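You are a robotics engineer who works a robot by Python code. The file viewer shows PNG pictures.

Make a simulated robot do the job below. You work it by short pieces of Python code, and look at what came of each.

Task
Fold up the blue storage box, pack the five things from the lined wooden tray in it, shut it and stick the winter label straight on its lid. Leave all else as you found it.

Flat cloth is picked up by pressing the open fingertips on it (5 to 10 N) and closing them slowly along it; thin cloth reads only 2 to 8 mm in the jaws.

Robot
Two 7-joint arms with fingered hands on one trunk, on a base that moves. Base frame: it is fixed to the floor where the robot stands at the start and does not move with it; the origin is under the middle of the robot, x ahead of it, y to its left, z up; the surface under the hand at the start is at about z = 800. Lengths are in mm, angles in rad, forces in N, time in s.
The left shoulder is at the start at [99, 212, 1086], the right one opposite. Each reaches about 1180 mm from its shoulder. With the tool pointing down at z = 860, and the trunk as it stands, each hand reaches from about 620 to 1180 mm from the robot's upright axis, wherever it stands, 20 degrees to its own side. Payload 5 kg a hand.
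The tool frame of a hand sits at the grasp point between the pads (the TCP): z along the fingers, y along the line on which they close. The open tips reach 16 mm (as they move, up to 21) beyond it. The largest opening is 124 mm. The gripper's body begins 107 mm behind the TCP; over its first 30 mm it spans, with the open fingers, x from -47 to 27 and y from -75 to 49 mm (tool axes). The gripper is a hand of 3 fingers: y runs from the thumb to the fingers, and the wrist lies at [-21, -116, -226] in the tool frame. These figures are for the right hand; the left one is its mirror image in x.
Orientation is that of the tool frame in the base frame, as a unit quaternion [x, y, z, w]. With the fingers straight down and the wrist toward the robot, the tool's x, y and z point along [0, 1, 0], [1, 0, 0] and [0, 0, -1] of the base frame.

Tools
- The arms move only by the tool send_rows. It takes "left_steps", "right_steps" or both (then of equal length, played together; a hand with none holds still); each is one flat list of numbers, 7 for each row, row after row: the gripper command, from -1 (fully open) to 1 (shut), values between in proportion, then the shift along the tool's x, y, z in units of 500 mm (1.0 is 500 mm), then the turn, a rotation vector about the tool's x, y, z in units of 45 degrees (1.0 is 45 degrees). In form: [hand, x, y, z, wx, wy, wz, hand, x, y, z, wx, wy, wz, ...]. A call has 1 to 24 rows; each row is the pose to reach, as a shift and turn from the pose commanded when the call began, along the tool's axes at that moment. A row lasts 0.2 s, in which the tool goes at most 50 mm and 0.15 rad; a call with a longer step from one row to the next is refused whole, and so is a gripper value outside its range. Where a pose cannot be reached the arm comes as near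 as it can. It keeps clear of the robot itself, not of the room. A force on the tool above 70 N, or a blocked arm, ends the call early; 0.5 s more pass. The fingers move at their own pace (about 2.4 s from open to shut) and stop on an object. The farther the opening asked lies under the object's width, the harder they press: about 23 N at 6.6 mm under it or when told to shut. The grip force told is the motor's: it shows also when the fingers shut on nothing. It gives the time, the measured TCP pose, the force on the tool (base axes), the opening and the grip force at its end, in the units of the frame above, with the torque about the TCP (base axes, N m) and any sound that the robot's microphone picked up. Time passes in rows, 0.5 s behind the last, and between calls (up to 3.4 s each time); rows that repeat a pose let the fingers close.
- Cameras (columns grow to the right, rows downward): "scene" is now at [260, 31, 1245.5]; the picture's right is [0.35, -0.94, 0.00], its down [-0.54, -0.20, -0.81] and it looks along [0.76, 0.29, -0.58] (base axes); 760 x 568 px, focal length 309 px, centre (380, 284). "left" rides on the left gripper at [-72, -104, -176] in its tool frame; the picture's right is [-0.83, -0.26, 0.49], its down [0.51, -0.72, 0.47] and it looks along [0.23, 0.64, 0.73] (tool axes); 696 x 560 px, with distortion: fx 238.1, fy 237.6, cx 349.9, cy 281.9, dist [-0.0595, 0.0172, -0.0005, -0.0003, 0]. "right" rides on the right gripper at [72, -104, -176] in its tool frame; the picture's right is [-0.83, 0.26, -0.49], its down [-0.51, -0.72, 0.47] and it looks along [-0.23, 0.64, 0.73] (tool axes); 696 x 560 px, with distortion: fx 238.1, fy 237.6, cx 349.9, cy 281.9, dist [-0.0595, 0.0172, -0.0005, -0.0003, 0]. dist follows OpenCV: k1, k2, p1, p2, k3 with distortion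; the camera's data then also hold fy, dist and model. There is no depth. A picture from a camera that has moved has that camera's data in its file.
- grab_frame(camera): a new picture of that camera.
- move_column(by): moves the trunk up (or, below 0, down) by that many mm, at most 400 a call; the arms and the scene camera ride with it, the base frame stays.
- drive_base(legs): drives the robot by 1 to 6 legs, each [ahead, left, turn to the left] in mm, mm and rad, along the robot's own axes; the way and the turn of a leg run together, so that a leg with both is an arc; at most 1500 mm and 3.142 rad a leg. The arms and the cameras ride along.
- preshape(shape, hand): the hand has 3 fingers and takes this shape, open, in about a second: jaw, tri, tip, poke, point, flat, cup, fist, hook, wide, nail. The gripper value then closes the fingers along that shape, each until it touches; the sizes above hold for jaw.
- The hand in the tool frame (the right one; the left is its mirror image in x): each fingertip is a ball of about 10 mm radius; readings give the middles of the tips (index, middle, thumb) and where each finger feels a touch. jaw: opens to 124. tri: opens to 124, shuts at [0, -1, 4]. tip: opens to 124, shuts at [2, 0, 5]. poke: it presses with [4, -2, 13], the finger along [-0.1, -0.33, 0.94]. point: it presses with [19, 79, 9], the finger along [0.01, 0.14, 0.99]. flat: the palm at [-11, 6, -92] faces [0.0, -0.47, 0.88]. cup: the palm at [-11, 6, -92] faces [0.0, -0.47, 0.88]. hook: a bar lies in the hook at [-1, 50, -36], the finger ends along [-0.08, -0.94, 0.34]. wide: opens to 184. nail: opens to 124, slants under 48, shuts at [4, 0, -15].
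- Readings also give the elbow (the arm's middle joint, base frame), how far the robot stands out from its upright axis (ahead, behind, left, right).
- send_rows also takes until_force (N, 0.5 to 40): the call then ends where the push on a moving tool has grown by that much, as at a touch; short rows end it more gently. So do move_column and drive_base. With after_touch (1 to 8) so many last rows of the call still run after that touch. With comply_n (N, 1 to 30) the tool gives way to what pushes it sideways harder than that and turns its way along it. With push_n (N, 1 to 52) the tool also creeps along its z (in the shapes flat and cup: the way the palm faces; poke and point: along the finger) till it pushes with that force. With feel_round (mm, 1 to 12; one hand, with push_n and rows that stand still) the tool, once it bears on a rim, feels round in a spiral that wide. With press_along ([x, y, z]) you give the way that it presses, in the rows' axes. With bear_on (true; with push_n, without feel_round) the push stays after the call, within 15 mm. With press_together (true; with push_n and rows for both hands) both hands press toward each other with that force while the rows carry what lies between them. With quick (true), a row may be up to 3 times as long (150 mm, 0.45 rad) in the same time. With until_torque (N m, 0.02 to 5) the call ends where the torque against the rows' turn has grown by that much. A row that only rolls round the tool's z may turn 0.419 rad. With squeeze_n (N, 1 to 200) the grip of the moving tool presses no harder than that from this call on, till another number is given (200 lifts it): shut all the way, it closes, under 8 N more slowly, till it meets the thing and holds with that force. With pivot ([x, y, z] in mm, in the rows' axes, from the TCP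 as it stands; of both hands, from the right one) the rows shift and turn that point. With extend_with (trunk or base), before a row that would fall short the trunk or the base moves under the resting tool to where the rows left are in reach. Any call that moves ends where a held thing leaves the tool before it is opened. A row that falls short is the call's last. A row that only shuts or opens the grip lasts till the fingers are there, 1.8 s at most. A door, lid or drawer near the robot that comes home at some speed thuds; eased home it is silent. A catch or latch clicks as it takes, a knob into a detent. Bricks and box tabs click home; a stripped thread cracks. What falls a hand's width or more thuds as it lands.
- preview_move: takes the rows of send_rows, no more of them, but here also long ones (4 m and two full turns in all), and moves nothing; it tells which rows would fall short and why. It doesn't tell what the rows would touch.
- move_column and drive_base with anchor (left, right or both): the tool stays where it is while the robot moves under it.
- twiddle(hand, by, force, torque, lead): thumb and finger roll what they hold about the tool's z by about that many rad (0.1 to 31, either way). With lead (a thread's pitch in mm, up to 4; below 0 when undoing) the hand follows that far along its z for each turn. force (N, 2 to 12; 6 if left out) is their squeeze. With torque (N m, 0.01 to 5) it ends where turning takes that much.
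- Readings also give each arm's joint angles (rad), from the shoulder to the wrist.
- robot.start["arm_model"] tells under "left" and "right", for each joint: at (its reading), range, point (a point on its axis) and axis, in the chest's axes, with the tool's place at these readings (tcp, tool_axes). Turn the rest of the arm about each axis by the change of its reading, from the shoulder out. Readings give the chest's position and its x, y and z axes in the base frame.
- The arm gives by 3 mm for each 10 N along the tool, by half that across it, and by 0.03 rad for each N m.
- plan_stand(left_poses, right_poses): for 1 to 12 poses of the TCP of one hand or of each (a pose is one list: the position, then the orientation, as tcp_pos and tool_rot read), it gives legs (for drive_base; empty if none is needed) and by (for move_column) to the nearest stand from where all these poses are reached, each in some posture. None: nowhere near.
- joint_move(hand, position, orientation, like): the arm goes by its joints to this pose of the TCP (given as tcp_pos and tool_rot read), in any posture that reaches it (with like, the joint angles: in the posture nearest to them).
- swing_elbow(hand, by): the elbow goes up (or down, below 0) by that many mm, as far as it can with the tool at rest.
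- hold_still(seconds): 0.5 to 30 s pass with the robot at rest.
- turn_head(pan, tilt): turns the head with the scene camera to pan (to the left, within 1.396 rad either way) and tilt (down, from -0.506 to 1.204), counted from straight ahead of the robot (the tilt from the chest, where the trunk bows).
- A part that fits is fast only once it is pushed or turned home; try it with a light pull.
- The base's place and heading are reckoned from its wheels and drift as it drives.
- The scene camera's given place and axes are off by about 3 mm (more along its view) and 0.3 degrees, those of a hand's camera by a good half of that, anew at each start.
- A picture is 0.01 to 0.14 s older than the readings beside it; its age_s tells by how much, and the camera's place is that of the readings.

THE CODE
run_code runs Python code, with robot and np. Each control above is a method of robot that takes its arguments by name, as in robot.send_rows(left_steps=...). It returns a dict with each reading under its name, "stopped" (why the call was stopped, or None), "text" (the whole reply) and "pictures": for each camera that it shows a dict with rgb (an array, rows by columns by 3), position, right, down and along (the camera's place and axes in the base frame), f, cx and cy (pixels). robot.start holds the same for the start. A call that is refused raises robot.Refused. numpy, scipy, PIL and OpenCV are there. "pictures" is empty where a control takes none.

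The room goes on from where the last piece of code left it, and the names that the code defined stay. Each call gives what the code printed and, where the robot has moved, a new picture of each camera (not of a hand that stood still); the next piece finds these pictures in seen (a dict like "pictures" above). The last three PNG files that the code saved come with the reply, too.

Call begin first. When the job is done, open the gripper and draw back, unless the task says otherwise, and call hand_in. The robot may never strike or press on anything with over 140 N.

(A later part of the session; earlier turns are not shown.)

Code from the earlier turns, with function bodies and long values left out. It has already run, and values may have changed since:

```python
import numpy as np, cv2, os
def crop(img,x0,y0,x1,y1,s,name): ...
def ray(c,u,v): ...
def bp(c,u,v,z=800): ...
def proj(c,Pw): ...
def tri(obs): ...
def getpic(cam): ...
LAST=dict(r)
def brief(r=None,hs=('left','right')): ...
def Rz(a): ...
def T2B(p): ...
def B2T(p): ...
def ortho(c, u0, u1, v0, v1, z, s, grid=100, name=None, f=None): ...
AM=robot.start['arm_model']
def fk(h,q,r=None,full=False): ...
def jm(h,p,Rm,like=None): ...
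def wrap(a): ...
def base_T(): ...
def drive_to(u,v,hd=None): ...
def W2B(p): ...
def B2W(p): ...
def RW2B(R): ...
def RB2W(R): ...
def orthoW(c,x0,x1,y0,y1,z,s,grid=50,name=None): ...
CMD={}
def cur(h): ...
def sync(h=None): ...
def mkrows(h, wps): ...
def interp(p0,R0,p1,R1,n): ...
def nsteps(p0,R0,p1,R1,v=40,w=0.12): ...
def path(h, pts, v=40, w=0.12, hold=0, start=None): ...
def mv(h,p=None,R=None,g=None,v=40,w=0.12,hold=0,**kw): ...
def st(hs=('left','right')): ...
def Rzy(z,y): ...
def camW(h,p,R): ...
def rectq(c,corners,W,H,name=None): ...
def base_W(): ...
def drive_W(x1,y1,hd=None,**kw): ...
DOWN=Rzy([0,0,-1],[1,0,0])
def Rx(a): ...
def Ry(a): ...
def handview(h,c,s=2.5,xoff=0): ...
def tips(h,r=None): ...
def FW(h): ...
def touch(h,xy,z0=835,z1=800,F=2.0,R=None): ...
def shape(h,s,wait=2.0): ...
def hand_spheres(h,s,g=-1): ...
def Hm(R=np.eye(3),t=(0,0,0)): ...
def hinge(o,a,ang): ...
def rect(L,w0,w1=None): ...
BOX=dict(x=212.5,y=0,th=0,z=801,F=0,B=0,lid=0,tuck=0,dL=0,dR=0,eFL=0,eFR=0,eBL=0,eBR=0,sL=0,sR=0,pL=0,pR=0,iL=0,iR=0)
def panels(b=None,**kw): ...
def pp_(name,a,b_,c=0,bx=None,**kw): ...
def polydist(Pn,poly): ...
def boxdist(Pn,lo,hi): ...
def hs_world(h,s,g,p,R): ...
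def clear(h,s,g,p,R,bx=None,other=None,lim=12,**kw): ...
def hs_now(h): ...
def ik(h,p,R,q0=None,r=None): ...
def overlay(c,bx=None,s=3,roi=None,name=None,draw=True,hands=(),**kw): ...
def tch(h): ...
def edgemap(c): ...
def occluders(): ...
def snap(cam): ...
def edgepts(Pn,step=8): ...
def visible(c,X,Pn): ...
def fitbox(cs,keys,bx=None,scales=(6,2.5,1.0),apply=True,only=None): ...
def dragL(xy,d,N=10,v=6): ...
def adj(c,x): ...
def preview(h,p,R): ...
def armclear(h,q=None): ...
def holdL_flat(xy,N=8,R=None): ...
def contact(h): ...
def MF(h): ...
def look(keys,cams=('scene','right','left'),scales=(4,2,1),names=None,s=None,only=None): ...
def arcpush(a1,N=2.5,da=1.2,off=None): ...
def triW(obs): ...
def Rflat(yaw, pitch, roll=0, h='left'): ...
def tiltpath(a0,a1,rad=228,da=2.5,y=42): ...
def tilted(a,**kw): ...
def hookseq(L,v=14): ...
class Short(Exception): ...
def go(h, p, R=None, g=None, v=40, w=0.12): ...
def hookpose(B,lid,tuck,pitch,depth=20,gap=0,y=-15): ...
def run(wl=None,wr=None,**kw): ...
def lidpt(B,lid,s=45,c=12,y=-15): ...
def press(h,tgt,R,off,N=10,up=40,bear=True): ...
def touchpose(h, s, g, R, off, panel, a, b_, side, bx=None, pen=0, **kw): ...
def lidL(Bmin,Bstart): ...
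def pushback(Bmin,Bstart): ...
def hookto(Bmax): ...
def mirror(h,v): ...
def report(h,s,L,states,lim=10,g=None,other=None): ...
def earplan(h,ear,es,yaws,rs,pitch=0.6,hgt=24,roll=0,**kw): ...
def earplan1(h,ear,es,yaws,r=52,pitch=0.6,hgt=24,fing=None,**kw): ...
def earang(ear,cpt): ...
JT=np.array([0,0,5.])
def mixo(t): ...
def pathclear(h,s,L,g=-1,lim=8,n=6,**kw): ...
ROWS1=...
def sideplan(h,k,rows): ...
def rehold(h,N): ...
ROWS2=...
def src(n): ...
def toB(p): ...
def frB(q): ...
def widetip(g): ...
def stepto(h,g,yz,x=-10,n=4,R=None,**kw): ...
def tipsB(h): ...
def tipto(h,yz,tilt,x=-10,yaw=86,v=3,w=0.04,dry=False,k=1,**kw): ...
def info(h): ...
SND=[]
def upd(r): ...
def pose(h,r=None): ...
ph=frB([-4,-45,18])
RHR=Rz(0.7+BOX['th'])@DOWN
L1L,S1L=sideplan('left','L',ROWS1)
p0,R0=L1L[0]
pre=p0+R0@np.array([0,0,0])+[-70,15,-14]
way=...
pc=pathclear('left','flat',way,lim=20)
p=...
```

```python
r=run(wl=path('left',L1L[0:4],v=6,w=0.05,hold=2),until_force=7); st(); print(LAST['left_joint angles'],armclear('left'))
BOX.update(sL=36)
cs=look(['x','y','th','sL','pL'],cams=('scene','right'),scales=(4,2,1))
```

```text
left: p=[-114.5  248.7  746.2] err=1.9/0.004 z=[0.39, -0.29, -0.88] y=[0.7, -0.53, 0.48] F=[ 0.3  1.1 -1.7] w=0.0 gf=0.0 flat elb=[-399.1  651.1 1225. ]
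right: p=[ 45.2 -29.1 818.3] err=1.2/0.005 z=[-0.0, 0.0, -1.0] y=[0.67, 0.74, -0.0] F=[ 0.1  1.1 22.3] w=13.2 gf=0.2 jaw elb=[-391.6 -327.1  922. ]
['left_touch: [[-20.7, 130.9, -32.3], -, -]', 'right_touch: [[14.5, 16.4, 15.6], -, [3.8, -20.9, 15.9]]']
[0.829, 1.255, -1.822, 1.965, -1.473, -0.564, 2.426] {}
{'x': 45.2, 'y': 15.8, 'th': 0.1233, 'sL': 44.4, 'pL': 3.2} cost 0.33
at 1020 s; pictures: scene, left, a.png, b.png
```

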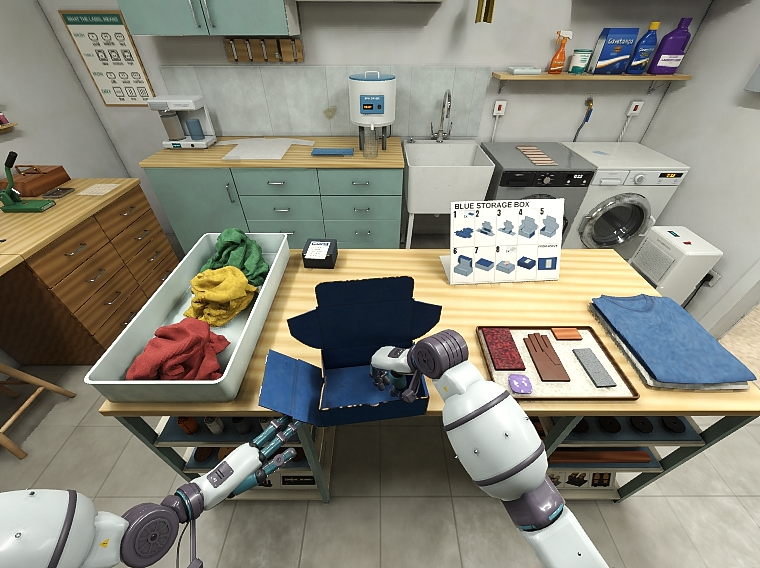

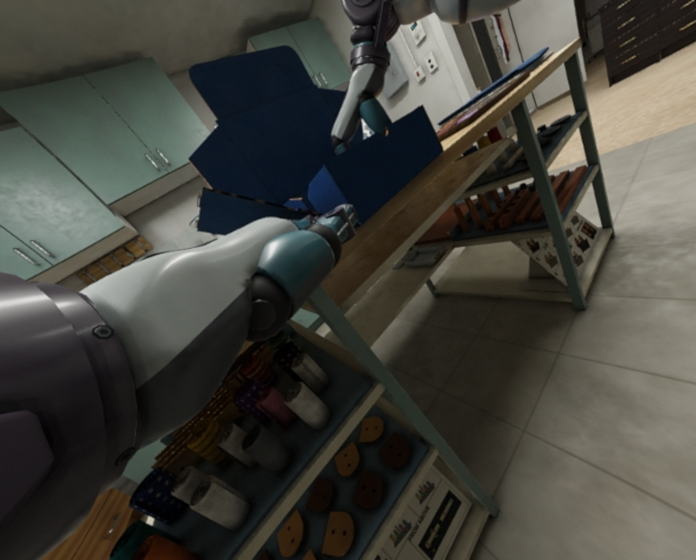

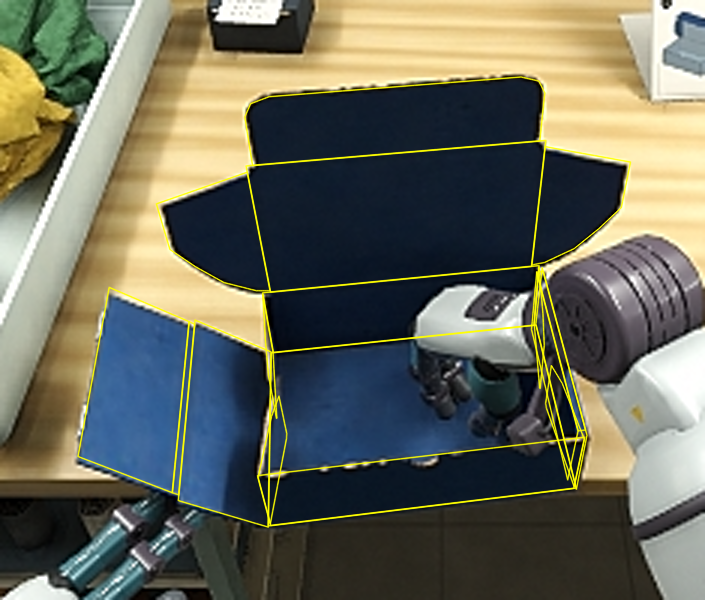

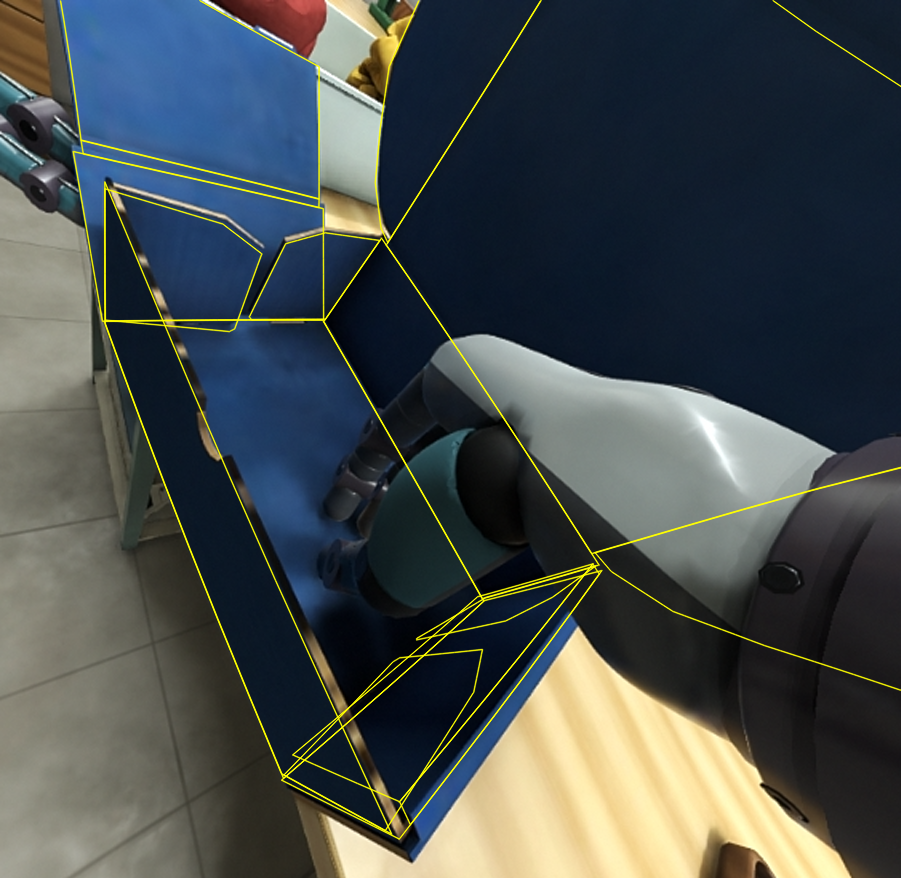

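```python
print(LAST['left_fingertips'])
L1L,S1L=sideplan('left','L',ROWS1)
for i in (4,5,6):
    r=run(wl=path('left',L1L[i:i+1],v=6,w=0.05,hold=2),until_force=7); print(FW('left'),LAST['left_joint angles'],armclear('left'),clear('left','flat',-1,*cur('left'),lim=60,**S1L[i]).get('basket'),r['stopped'])
    if r['stopped']: break
st(); BOX.update(sL=76)
cs=look(['x','y','th','sL','pL'],cams=('scene','right'),scales=(4,2,1))
```

```text
[[-15.6, 119.9, -31.9], [15.0, 130.7, -24.0], [-50.8, 70.0, -57.4]]
[-0.1  1.2 -1.4] [1.389, 1.211, -2.299, 1.857, -2.002, -0.424, 3.012] {} None None
NOTE ['left hand out of reach, approached as far as the arm can: row 3 (row 3: joint 3, 7 at its end (1 is at the shoulder); short by 6.0 mm and 0.035 rad)']
Traceback (most recent call last):
  File "code114", line 4, in <module>
    r=run(wl=path('left',L1L[i:i+1],v=6,w=0.05,hold=2),until_force=7); print(FW('left'),LAST['left_joint angles'],armclear('left'),clear('left','flat',-1,*cur('left'),lim=60,**S1L[i]).get('basket'),r['stopped'])
  File "code51", line 17, in run
    raise Short([l for l in r['text'].split('\n') if 'short' in l or 'reach' in l])
Short: ['left hand out of reach, approached as far as the arm can: row 3 (row 3: joint 3, 7 at its end (1 is at the shoulder); short by 6.0 mm and 0.035 rad)']
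at 1024 s; pictures: scene, left
```

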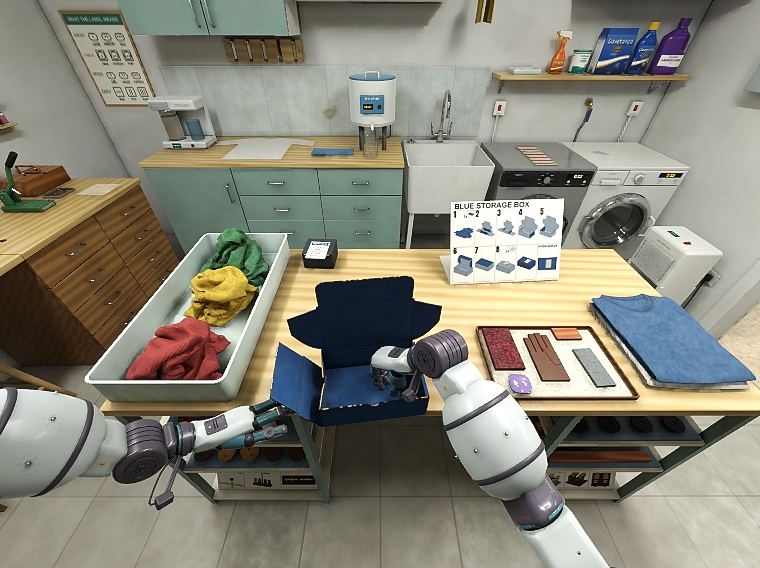

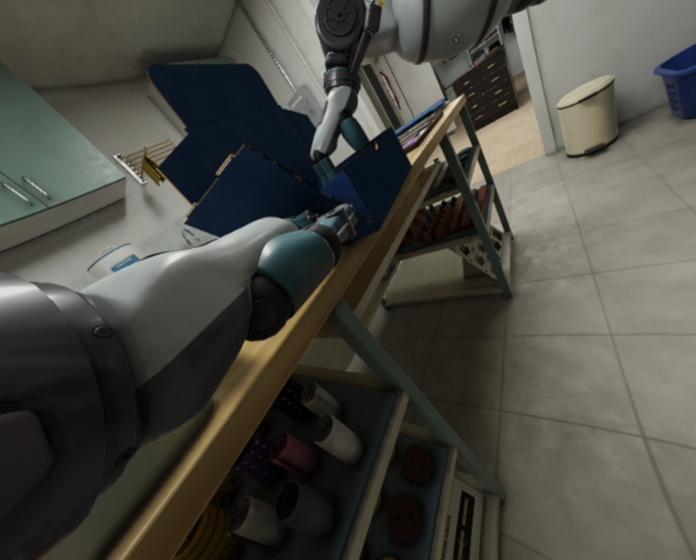

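```python
st(); print(LAST['left_joint angles']); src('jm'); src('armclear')
def manifold(h,p,R,n=40,seed=0):
    rg=np.array(AM[h]['range']); rs=np.random.RandomState(seed); out=[]
    for i in range(n):
        q0=rg[:,0]+(rg[:,1]-rg[:,0])*rs.rand(7); q,e,el,wr=ik(h,p,R,q0)
        if e<1: out.append((q,el,np.minimum(q-rg[:,0],rg[:,1]-q).min()))
    return out
L2L,S2L=sideplan('left','L',ROWS2[:10]+[(90,130,'i',66,-8,84,1.32)])
for nm,(p,R) in (('now',cur('left')),('s62',L1L[5]),('s88',L1L[7]),('i55',L2L[2]),('p45',L2L[5]),('p90',L2L[7]),('p130',L2L[10])):
    M=manifold('left',p,R,30); print(nm,p)
    for sgn in (-1,1):
        m=sorted([x for x in M if np.sign(x[0][5])==sgn],key=lambda x:-x[2])[:2]
        for q,el,mg in m: print('   ',np.round(q,2).tolist(),'elb',np.round(el).tolist(),'m',round(mg,2),armclear('left',q))
```

```text
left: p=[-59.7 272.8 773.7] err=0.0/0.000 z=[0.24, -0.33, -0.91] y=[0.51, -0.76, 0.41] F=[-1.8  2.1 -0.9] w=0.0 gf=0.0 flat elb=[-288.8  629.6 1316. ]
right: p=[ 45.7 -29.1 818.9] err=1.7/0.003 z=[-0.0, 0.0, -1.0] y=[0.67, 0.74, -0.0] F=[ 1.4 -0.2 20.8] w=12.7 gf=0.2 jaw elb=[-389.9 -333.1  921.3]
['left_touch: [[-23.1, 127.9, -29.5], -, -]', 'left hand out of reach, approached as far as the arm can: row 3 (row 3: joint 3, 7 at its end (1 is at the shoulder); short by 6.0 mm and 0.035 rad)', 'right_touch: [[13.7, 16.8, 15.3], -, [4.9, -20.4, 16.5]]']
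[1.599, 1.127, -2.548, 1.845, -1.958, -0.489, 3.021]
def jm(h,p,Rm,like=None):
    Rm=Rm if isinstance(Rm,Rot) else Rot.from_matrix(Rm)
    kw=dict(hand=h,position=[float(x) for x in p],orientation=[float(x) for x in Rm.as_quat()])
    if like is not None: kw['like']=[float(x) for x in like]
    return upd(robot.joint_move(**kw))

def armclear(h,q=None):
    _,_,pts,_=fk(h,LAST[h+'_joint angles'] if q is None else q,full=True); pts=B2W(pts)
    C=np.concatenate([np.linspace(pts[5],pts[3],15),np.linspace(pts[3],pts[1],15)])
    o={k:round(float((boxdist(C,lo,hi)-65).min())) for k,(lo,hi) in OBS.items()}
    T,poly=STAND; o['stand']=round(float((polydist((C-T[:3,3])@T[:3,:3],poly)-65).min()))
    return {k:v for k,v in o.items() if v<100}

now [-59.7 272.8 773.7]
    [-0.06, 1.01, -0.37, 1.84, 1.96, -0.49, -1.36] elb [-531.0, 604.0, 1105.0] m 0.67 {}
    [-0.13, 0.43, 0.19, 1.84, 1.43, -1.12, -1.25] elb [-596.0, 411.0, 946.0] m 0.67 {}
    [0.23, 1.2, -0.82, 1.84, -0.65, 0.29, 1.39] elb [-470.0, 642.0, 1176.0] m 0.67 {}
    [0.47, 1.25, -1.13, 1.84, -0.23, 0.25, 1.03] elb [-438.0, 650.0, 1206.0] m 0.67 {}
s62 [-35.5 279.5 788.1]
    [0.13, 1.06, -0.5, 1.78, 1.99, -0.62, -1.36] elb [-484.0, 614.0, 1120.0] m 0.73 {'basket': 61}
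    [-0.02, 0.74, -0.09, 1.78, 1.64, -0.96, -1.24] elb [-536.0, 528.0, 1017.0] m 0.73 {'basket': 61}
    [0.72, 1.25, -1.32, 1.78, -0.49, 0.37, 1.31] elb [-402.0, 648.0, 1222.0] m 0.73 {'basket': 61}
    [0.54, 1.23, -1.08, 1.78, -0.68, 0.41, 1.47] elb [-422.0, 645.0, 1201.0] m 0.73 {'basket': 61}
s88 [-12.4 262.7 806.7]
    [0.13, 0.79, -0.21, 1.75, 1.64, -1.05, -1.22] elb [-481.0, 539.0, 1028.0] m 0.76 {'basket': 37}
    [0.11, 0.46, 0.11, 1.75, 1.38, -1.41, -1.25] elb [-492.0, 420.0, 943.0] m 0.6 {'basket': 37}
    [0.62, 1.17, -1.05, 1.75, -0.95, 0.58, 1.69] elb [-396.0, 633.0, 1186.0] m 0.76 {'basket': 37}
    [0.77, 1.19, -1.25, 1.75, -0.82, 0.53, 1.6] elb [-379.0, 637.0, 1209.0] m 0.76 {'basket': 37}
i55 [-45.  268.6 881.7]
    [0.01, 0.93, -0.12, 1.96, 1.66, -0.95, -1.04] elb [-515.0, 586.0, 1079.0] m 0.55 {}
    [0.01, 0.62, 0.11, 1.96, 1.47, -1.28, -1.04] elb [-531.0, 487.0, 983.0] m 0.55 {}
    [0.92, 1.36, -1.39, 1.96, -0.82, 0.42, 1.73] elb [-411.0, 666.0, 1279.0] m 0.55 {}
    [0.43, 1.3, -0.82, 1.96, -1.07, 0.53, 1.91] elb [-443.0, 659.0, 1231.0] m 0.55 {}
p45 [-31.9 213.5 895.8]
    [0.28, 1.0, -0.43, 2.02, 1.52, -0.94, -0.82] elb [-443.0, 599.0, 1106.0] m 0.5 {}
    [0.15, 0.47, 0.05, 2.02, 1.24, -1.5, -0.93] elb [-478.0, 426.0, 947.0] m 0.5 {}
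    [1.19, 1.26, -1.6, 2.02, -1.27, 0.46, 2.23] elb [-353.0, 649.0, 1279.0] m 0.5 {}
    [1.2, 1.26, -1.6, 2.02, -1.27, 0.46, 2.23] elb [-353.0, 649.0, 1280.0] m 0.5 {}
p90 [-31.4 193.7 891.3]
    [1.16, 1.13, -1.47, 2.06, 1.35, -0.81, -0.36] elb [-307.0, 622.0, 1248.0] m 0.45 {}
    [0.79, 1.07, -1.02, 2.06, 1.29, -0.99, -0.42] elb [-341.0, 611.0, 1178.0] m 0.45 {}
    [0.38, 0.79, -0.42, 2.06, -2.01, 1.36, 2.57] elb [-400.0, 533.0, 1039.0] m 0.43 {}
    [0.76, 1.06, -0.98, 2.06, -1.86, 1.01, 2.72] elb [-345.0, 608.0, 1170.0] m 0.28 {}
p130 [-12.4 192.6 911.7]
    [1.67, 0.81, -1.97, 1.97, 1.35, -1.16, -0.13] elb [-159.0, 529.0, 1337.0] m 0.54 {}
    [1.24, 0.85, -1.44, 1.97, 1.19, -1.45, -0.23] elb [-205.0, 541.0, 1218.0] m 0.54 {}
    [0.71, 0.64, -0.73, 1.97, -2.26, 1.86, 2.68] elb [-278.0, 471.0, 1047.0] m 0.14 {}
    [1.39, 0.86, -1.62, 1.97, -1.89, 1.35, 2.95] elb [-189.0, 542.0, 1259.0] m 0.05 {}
at 1024 s; pictures: none, as the robot has not moved
```

```python
run(wl=path('left',[L1L[4],L1L[3],L1L[2]],v=7,w=0.06,hold=2)); st(['left'])
p,R=L1L[2]
go('left',p+[-30,10,-25],R,v=10); go('left',np.array([-250,330,740.]),R,v=25)
pf=np.array([-250,400,800.]); Rf=L1L[3][1]
q,e,el,wr=ik('left',pf,Rf,[0.0,0.9,-0.3,2.0,1.8,-0.6,-1.3]); print(q,e,el)
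st(['left']); print(LAST['left_joint angles'])
BOX.update(sL=30); cs=look(['x','y','th','sL','pL'],cams=('scene','right'),scales=(4,2,1))
```

```text
SOUND ['heard: click, click']
NOTE ['heard: click, click']
left: p=[-134.8  232.   727.2] err=3.5/0.004 z=[0.49, -0.21, -0.85] y=[0.78, -0.33, 0.53] F=[-1.1  0.7  1.2] w=0.0 gf=0.1 flat elb=[-361.   626.3 1189.2]
['right_touch: [[13.9, 15.4, 15.8], -, [5.5, -22.1, 15.5]]', 'heard: click, click']
[-0.8  0.5  0.5  2.   2.  -0.7 -1.6] 0.006124194192499489 [-808.1  469.9 1103.3]
left: p=[-250.1  331.8  739.5] err=0.0/0.000 z=[0.49, -0.21, -0.85] y=[0.78, -0.34, 0.53] F=[-0.2 -1.2  0.5] w=0.0 gf=0.1 flat elb=[-444.6  667.2 1248.4]
['right_touch: [[13.7, 16.8, 16.3], -, [3.3, -21.8, 16.5]]']
[0.763, 1.347, -2.105, 2.007, -1.527, -1.049, 2.466]
{'x': 45.2, 'y': 14.3, 'th': 0.126, 'sL': 31.2, 'pL': 2.6} cost 0.31
at 1032 s; pictures: scene, left, a.png, b.png
```

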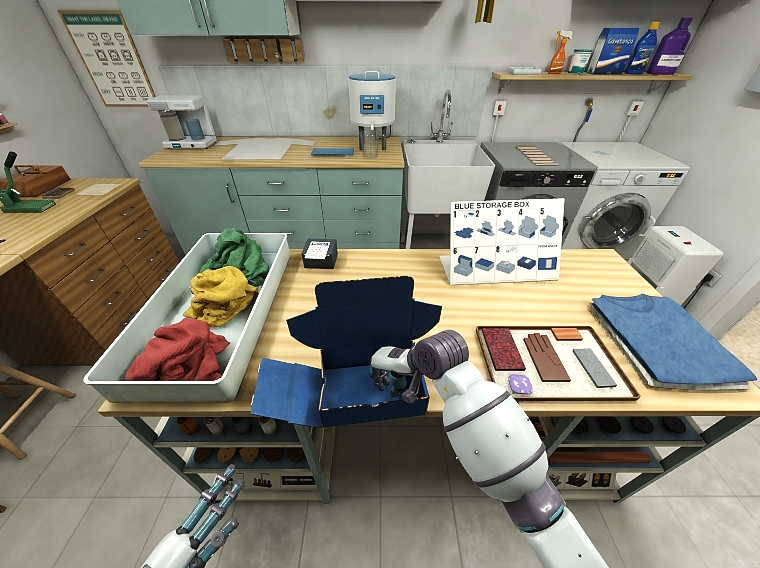

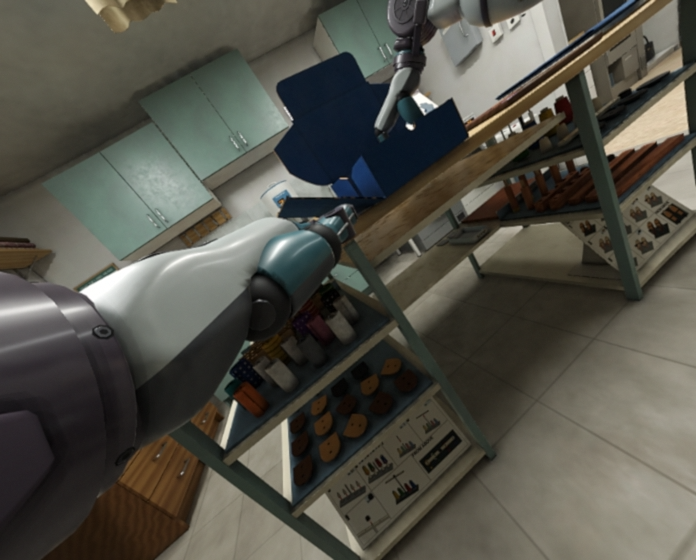

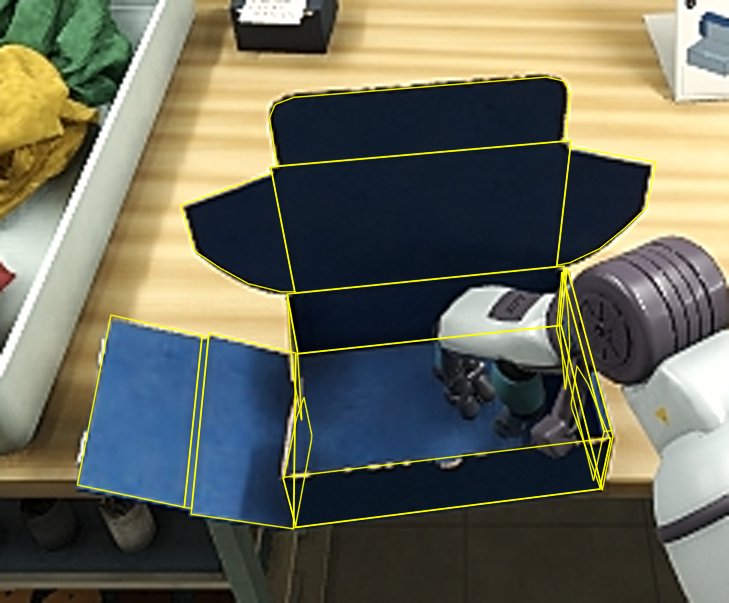

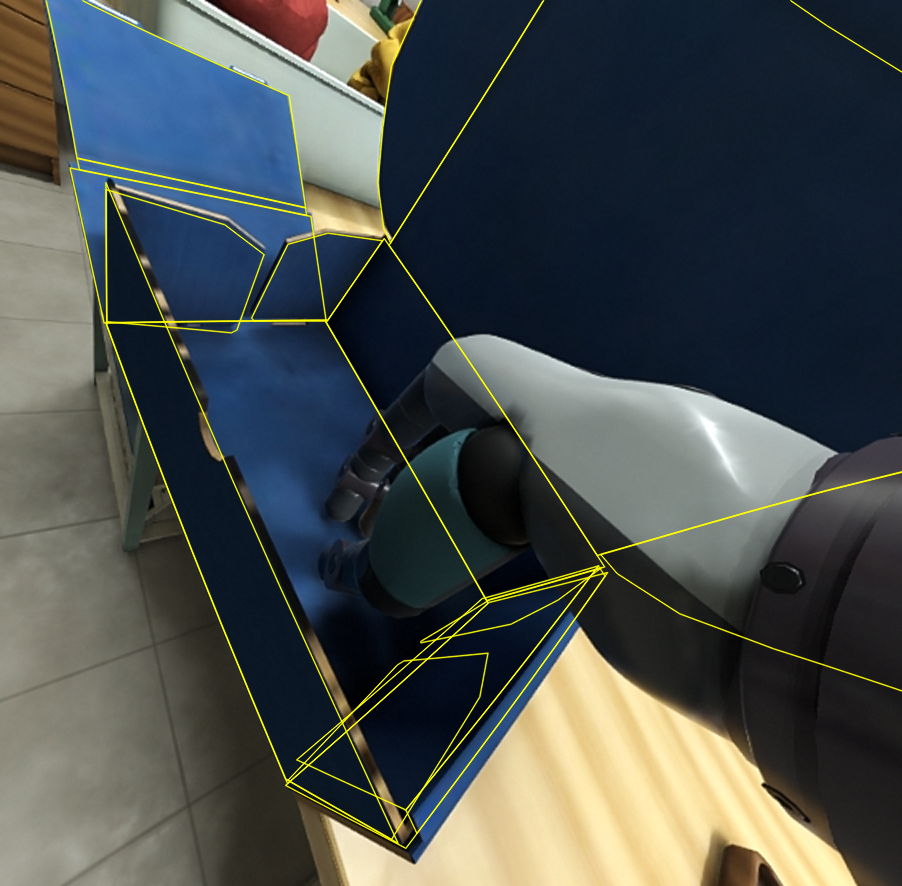

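```python
def jsim(h,q1,s='flat',g=-1,lim=120,n=16,q0=None):
    q0=np.array(LAST[h+'_joint angles'] if q0 is None else q0); worst={}; P=[]
    o=hs_now('left' if h=='right' else 'right')
    for f in np.linspace(0,1,n):
        q=q0+(q1-q0)*f; a,b,pts,_=fk(h,q,full=True); p=B2W(a); R=RB2W(b); P.append(np.r_[p,B2W(pts[3])])
        d={k:v[0] for k,v in clear(h,s,g,p,R,other=o,lim=lim).items()}; d.update({'arm_'+k:v for k,v in armclear(h,q).items()})
        for k,v in d.items(): worst[k]=min(worst.get(k,999),v)
    P=np.array(P); print('tcp',np.round(P[:,:3].min(0)),np.round(P[:,:3].max(0)),'elb',np.round(P[:,3:].min(0)),np.round(P[:,3:].max(0)),worst)
for pf in ([-200,330,740],[-230,330,740],[-170,380,800]):
  for yw in (45,60):
    Rf=Rflat(-np.radians(yw)+BOX['th'],0.25)
    q,e,el,wr=ik('left',np.array(pf,float),Rf,[-0.1,0.9,-0.3,1.9,1.9,-0.55,-1.3]); print(pf,yw,np.round(q,2).tolist(),round(e,1),el); jsim('left',q)
```

```text
[-200, 330, 740] 45 [-0.63, 0.71, 0.12, 1.96, 1.94, -0.43, -1.51] 0.0 [-738.5  523.3 1093.2]
tcp [-281.  200.  603.] [-200.  346.  741.] elb [-739.  523. 1069.] [-442.  665. 1249.] {'iL': 65.9, 'table': 86.4, 'base': 88.4, 'F': 89.2, 'eFL': 90.8, 'sL': 67.4, 'pL': 73.1}
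[-200, 330, 740] 60 [-0.55, 0.79, 0.09, 1.88, 2.03, -0.67, -1.65] 0.0 [-696.9  550.8 1094.9]
tcp [-287.  258.  598.] [-200.  382.  741.] elb [-697.  551. 1081.] [-443.  665. 1249.] {'iL': 69.2, 'table': 79.2, 'basket': 117.1, 'base': 107.4, 'F': 108.8, 'eFL': 109.6, 'sL': 72.1, 'pL': 73.0}
[-230, 330, 740] 45 [-0.69, 0.66, 0.17, 1.99, 1.95, -0.47, -1.57] 0.0 [-767.4  506.  1099.1]
tcp [-296.  187.  602.] [-217.  340.  741.] elb [-767.  506. 1063.] [-442.  665. 1249.] {'iL': 86.2, 'sL': 86.5, 'table': 89.8, 'base': 105.7, 'F': 106.3, 'eFL': 107.6, 'pL': 92.3}
[-230, 330, 740] 60 [-0.62, 0.76, 0.14, 1.91, 2.03, -0.69, -1.69] 0.0 [-724.1  540.6 1102.2]
tcp [-306.  249.  597.] [-208.  373.  741.] elb [-724.  541. 1080.] [-443.  665. 1249.] {'iL': 94.1, 'table': 81.8, 'sL': 95.8, 'pL': 97.5}
[-170, 380, 800] 45 [-0.66, 0.78, 0.27, 2.0, 1.94, -0.5, -1.38] 0.0 [-726.6  551.7 1118.6]
tcp [-250.  251.  622.] [-170.  380.  800.] elb [-727.  552. 1090.] [-443.  665. 1249.] {'iL': 40.9, 'sL': 55.3, 'pL': 52.6, 'table': 67.4, 'basket': 86.9, 'base': 87.3, 'F': 89.2, 'eFL': 89.8}
[-170, 380, 800] 60 [-0.56, 0.85, 0.24, 1.9, 2.05, -0.76, -1.55] 0.0 [-686.9  571.9 1116.2]
tcp [-252.  308.  619.] [-170.  396.  800.] elb [-687.  572. 1100.] [-443.  665. 1249.] {'iL': 31.3, 'table': 67.2, 'basket': 101.7, 'base': 115.8, 'F': 117.4, 'eFL': 118.5, 'sL': 63.9, 'pL': 63.9}
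at 1032 s; pictures: none, as the robot has not moved
```

```python
for p,R in [(np.array([-205,300,790.]),Rflat(-0.4,0.4)),(np.array([-140,330,900.]),Rflat(-0.5,0.7)),(np.array([-110,330,900.]),Rflat(-1.05,0.75))]:
    pc=pathclear('left','flat',[CMD['left'],(p,R)],lim=30); print(pc)
    if pc and min(v[0] for v in pc.values())<12: break
    go('left',p,R,v=25,w=0.08); print(LAST['left_joint angles'],B2W(LAST['left_elbow']),armclear('left'))
```

```text
{}
[0.915, 1.445, -2.0, 2.243, -0.981, -0.703, 2.04] [-452.2  678.5 1292.8] {}
{'iL': (-9.9, 'mid3')}
at 1034 s; pictures: scene, left
```

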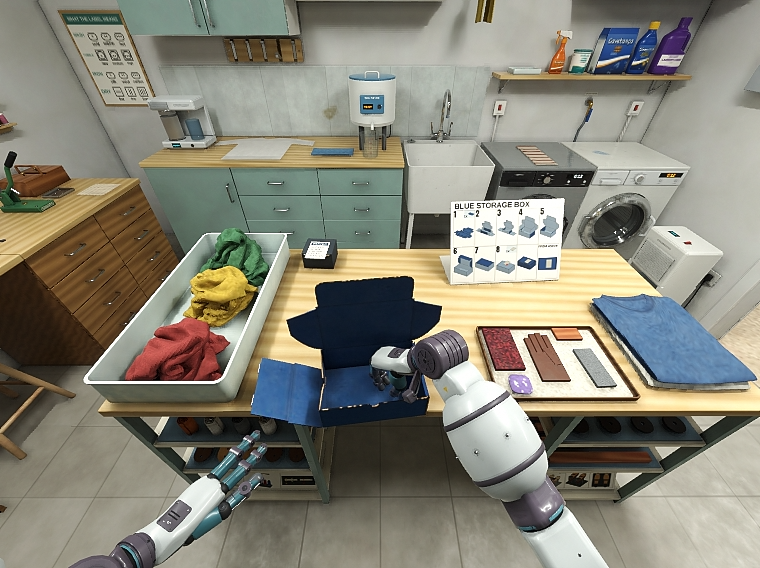

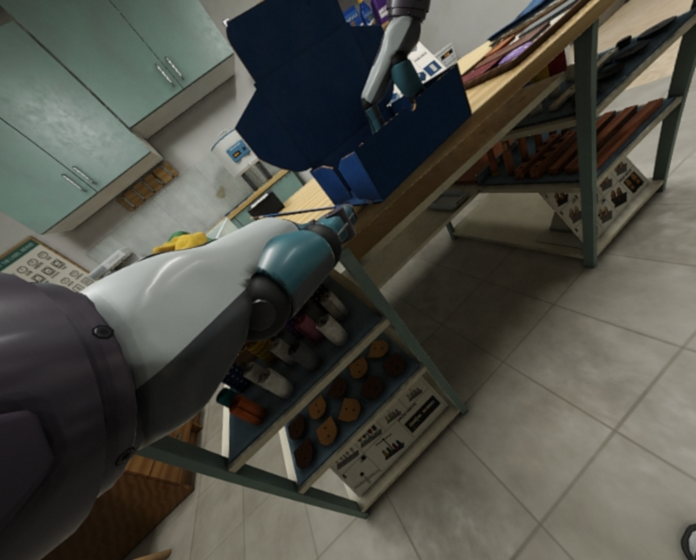

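```python
for p,R in [(np.array([-205,370,830.]),Rflat(-0.6,0.85)),(np.array([-175,370,830.]),Rflat(-1.1,0.85))]:
    pc=pathclear('left','flat',[CMD['left'],(p,R)],lim=30); print(pc)
    if pc and min(v[0] for v in pc.values())<12: break
    go('left',p,R,v=25,w=0.08); print(LAST['left_joint angles'],B2W(LAST['left_elbow']),armclear('left'))
```

```text
{}
[1.131, 1.597, -1.847, 2.278, 0.599, -0.485, 0.56] [-493.   684.7 1349.2] {}
{}
[1.15, 1.525, -1.759, 2.147, 1.365, -0.506, -0.536] [-459.8  683.7 1333.3] {}
at 1040 s; pictures: scene, left
```

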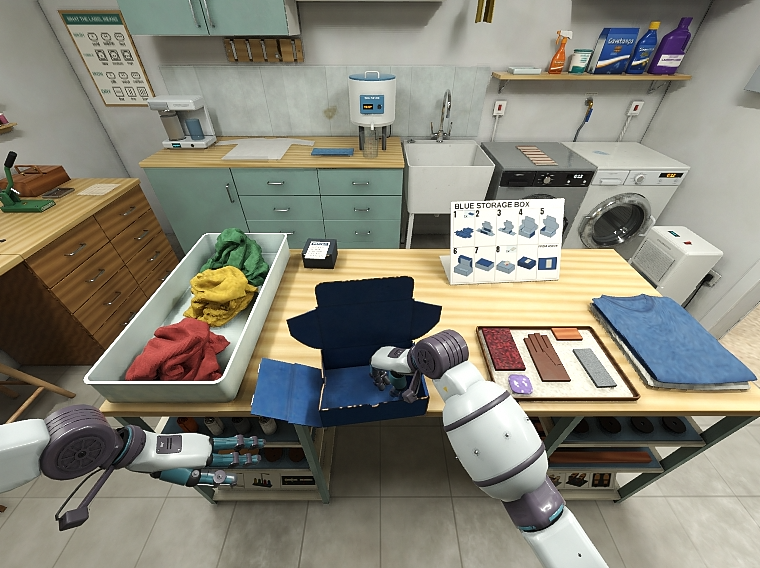

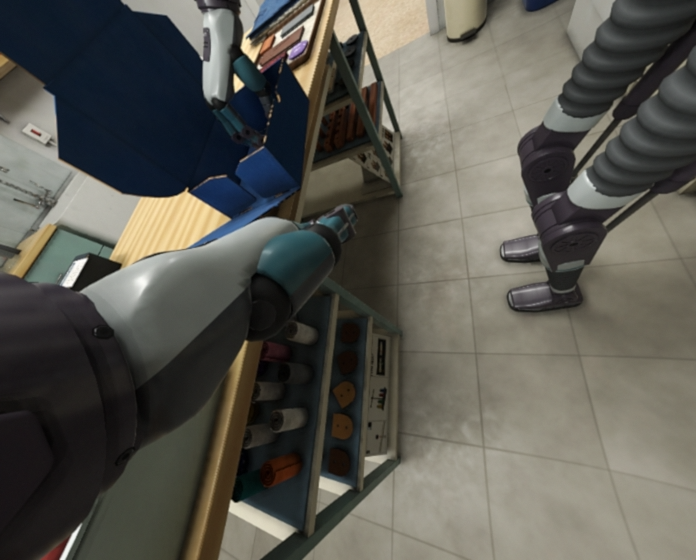

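```python
r=upd(robot.swing_elbow(hand='left',by=-250)); sync('left'); print(LAST['left_joint angles'],B2W(LAST['left_elbow']))
ROWS1b=[(29,0,'s',72,-55,58,0.27),(40,0,'s',70,-40,60,0.27),(50,0,'s',70,-15,64,0.3),(62,0,'s',70,5,70,0.33),(75,0,'s',70,12,75,0.36),(86,0,'s',70,12,78,0.38)]
L1L,S1L=sideplan('left','L',ROWS1b)
p0,R0=L1L[0]
way=[CMD['left'],(p0+[-70,40,-10],R0),(p0+[-20,12,-8],R0),(p0+[0,3,-4],R0)]
pc=pathclear('left','flat',way,lim=25); print(pc)
report('left','flat',L1L,S1L,lim=14)
if pc.get('table',(99,))[0]>6:
    for p,R in way[1:]:
        go('left',p,R,v=15,w=0.08); print(LAST['left_joint angles'],B2W(LAST['left_elbow']),armclear('left'))
```

```text
[-0.339, 0.935, 0.124, 2.143, 1.213, -1.162, -0.787] [-610.2  590.9 1109. ]
{'sL': (7.3, 'idx3'), 'pL': (11.8, 'mid3'), 'iL': (13.3, 'mid2'), 'table': (21.1, 'mid3')}
{'sL': 29, 'pL': 0.0, 'iL': 0.0} [-114.4  277.4  749.1] ik 0.0 m 0.62 4 {} {'sL': (0.2, 'idx3'), 'pL': (4.0, 'mid3'), 'iL': (4.7, 'mid2')}
{'sL': 40, 'pL': 0.0, 'iL': 0.0} [-96.  275.4 759.6] ik 0.0 m 0.63 4 {} {'sL': (0.3, 'idx3'), 'pL': (6.2, 'idx2'), 'iL': (8.4, 'idx2')}
{'sL': 50, 'pL': 0.0, 'iL': 0.0} [-65.9 277.8 773.9] ik 0.0 m 0.67 4 {} {'sL': (0.3, 'idx3'), 'pL': (7.2, 'idx3'), 'iL': (9.8, 'idx2')}
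{'sL': 62, 'pL': 0.0, 'iL': 0.0} [-36.3 277.8 788.1] ik 0.0 m 0.73 4 {'basket': 62} {'sL': (0.3, 'mid3'), 'pL': (7.8, 'mid3'), 'iL': (11.9, 'mid3')}
{'sL': 75, 'pL': 0.0, 'iL': 0.0} [-20.  272.2 799.6] ik 0.0 m 0.75 4 {'basket': 43} {'sL': (0.3, 'mid3'), 'pL': (8.1, 'mid3'), 'iL': (13.1, 'mid3')}
{'sL': 86, 'pL': 0.0, 'iL': 0.0} [-13.4 263.5 806.2] ik 0.0 m 0.76 4 {'basket': 38} {'eBL': (12.0, 'mid3'), 'sL': (0.3, 'mid3'), 'pL': (8.2, 'mid3'), 'iL': (13.3, 'mid3')}
[-0.473, 0.543, 0.23, 1.911, 1.691, -0.869, -1.44] [-717.9  461.3 1021.8] {}
[-0.353, 0.555, 0.138, 1.887, 1.607, -0.846, -1.342] [-675.1  463.4 1001. ] {}
[-0.305, 0.555, 0.115, 1.874, 1.588, -0.84, -1.304] [-657.9  462.3  992.4] {}
at 1052 s; pictures: scene, left
```

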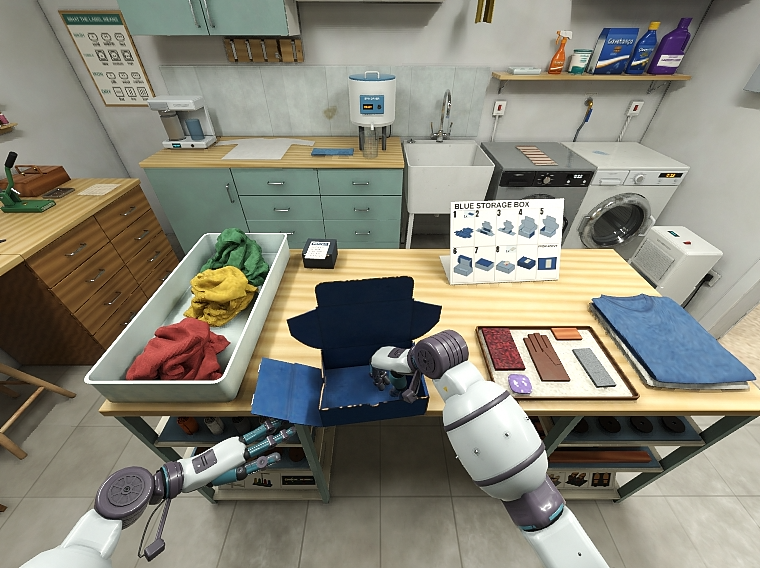

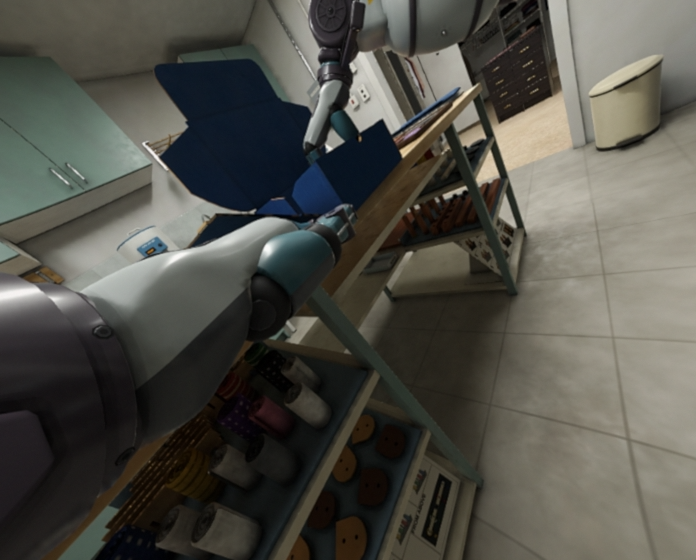

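```python
c=snap('scene'); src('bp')
for uv in [(86,381),(219,380),(224,374)]: print(uv,B2W(bp(c,*uv,902)) if True else '')
for i in (0,1,2,3,4):
    r=run(wl=path('left',L1L[i:i+1],v=6,w=0.05,hold=1),until_force=7); print(FW('left'),LAST['left_joint angles'],armclear('left'),clear('left','flat',-1,*cur('left'),lim=80,**S1L[i]).get('basket'),r['stopped'])
    if r['stopped']: break
st(); BOX.update(sL=76)
cs=look(['x','y','th','sL','pL'],cams=('scene','right'),scales=(4,2,1))
```

```text
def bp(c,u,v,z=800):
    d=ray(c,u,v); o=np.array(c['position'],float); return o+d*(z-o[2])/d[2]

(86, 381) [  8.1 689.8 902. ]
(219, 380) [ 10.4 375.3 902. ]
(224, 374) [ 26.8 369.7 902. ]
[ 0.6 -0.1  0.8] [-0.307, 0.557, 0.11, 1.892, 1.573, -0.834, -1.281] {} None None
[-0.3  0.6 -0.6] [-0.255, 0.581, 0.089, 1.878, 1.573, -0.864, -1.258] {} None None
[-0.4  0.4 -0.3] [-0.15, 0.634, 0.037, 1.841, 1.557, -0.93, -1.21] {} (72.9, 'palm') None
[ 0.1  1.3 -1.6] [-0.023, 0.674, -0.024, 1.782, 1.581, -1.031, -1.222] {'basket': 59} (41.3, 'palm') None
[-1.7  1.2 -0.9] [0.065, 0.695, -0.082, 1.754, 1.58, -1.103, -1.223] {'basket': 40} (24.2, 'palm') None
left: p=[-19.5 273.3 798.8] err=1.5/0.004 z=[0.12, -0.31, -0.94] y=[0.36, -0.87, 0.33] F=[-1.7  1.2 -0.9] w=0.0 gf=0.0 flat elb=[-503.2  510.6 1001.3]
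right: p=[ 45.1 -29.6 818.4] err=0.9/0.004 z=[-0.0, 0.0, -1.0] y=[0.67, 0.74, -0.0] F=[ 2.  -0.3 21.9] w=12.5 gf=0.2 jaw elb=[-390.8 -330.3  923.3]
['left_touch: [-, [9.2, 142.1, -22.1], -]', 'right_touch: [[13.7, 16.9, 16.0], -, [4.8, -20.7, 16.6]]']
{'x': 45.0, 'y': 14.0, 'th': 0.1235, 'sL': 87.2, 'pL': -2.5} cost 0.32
at 1060 s; pictures: scene, left, a.png, b.png
```

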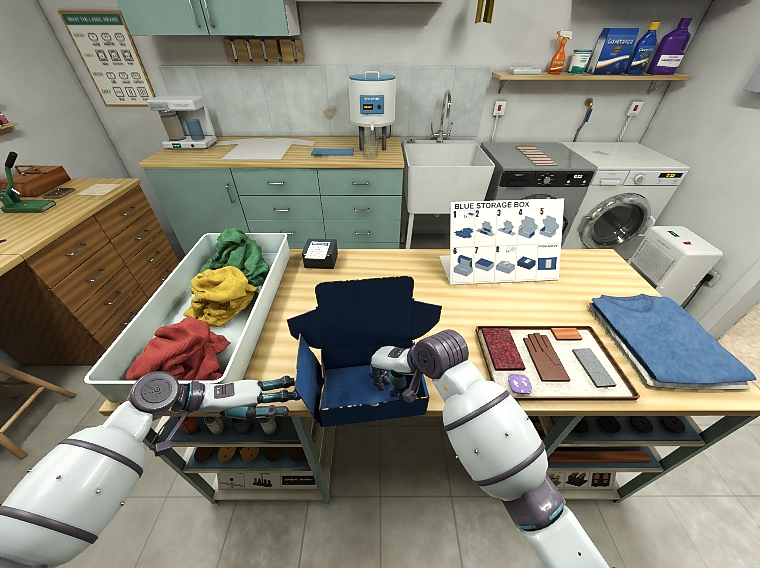

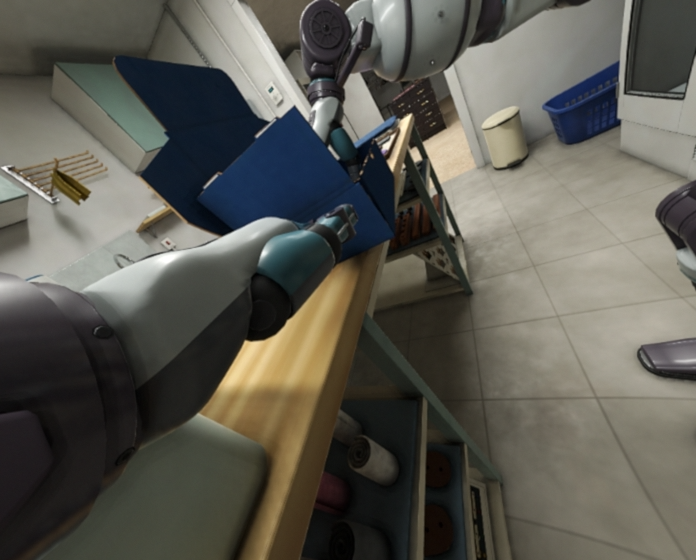

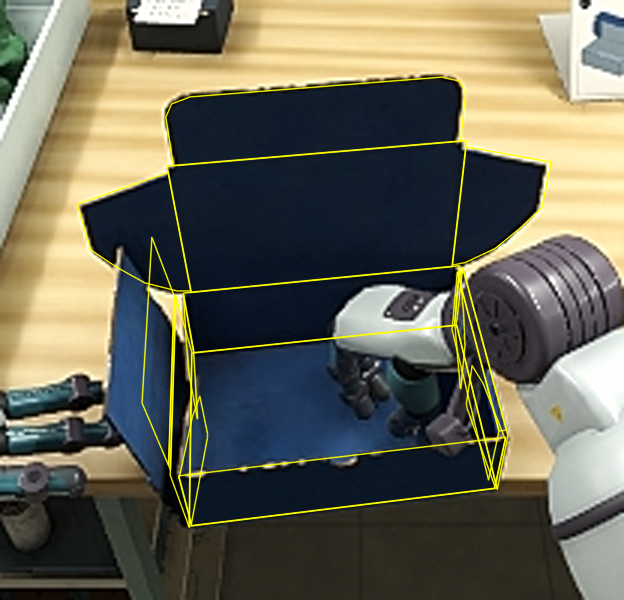

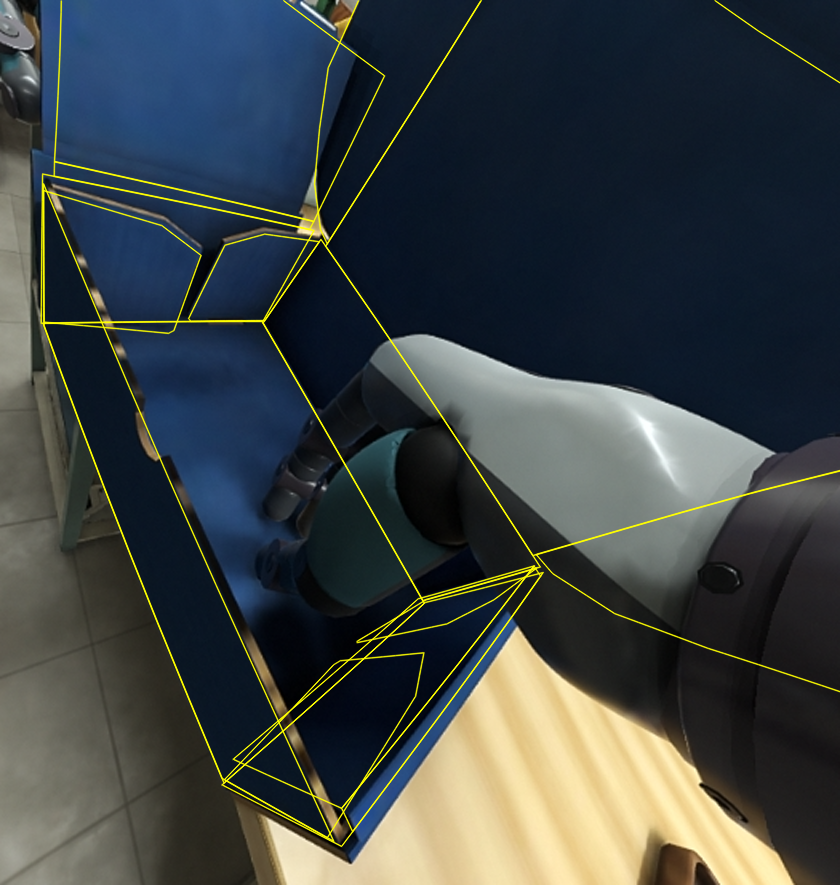

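```python
BOX.update(sL=84,pL=0,iL=0)
ROWS2b=[(82,0,'s',75,0,74,0.38)]+ROWS2[:10]+[(90,130,'i',66,-8,86,1.32)]
L2L,S2L=sideplan('left','L',ROWS2b)
report('left','flat',L2L,S2L,lim=14)
for i in range(0,7):
    r=run(wl=path('left',L2L[i:i+1],v=5,w=0.04,hold=1),until_force=7); print(i,FW('left'),armclear('left'),r['stopped'])
    if r['stopped']: break
st(); BOX.update(sL=90,pL=22,iL=22)
cs=look(['x','y','th','pL','iL','F'],cams=('scene','right'),scales=(2,1))
```

```text
{'sL': 82, 'pL': 0.0, 'iL': 0.0} [-32.8 263.4 809.9] ik 0.0 m 0.68 4 {'basket': 62} {'sL': (0.3, 'mid3'), 'pL': (4.4, 'mid3'), 'iL': (9.0, 'mid3')}
{'sL': 84, 'pL': 0.0, 'iL': 0.0} [-52.9 256.9 813.6] ik 0.0 m 0.62 4 {'basket': 85} {'sL': (0.3, 'mid3'), 'pL': (2.6, 'mid3'), 'iL': (6.6, 'mid3')}
{'sL': 84, 'pL': 0.0, 'iL': 0.0} [-49.6 261.7 846.9] ik 0.0 m 0.58 4 {} {'pL': (11.8, 'mid3'), 'iL': (0.3, 'mid3')}
{'sL': 84, 'pL': 0.0, 'iL': 0.0} [-45.3 266.8 881.7] ik 0.0 m 0.54 4 {} {'iL': (0.3, 'mid3')}
{'sL': 89, 'pL': 5.0, 'iL': 5.0} [-39.2 246.1 893.9] ik 0.0 m 0.52 4 {} {'iL': (0.2, 'mid3')}
{'sL': 90, 'pL': 12.5, 'iL': 12.5} [-33.6 229.2 897.1] ik 0.0 m 0.52 4 {} {'iL': (0.2, 'mid3')}
{'sL': 90, 'pL': 22.5, 'iL': 22.5} [-32.2 211.7 895.8] ik 0.0 m 0.49 4 {} {'iL': (0.3, 'mid3')}
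{'sL': 90, 'pL': 35.0, 'iL': 35.0} [-31.7 197.5 893.5] ik 0.0 m 0.46 4 {} {'iL': (0.3, 'mid3')}
{'sL': 90, 'pL': 45.0, 'iL': 45.0} [-31.7 191.9 891.3] ik 0.0 m 0.45 4 {} {'iL': (0.3, 'mid3')}
{'sL': 90, 'pL': 55.0, 'iL': 55.0} [-31.6 191.1 890.6] ik 0.0 m 0.44 6 {} {'iL': (0.3, 'mid3')}
{'sL': 90, 'pL': 62.5, 'iL': 62.5} [-31.3 193.2 890.8] ik 0.0 m 0.33 6 {} {'iL': (0.3, 'mid3')}
{'sL': 90, 'pL': 65.0, 'iL': 65.0} [ -8.7 192.2 911.7] ik 0.0 m 0.12 6 {} {'iL': (0.3, 'mid3')}
0 [ 0.3  0.8 -1.2] {'basket': 59} None
1 [0.1 0.7 0.6] {'basket': 83} None
2 [ 0.2  0.5 -0.2] {'basket': 99} None
3 [-0.4 -0.4 -0.1] {} None
4 [ 0.   0.7 -0.1] {} None
5 [ 0.6  0.6 -0.4] {} None
6 [-0.8  1.   2.1] {} None
left: p=[-31.6 211.7 896.7] err=1.1/0.006 z=[0.06, -0.19, -0.98] y=[0.32, -0.92, 0.2] F=[-0.8  1.   2.1] w=0.0 gf=0.1 flat elb=[-466.8  534.3 1023.6]
right: p=[ 46.4 -29.6 820.1] err=2.6/0.004 z=[-0.0, 0.0, -1.0] y=[0.67, 0.74, -0.0] F=[ 0.7 -0.5 22.6] w=12.3 gf=0.0 jaw elb=[-387.2 -330.3  921.1]
['left_touch: [-, [11.7, 141.1, -21.8], -]', 'right_touch: [[13.6, 16.8, 16.2], -, [4.5, -21.6, 15.8]]']
{'x': 44.5, 'y': 15.2, 'th': 0.1213, 'pL': 19.6, 'iL': 22.1, 'F': 90.8} cost 0.29
at 1072 s; pictures: scene, left, a.png, b.png
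```

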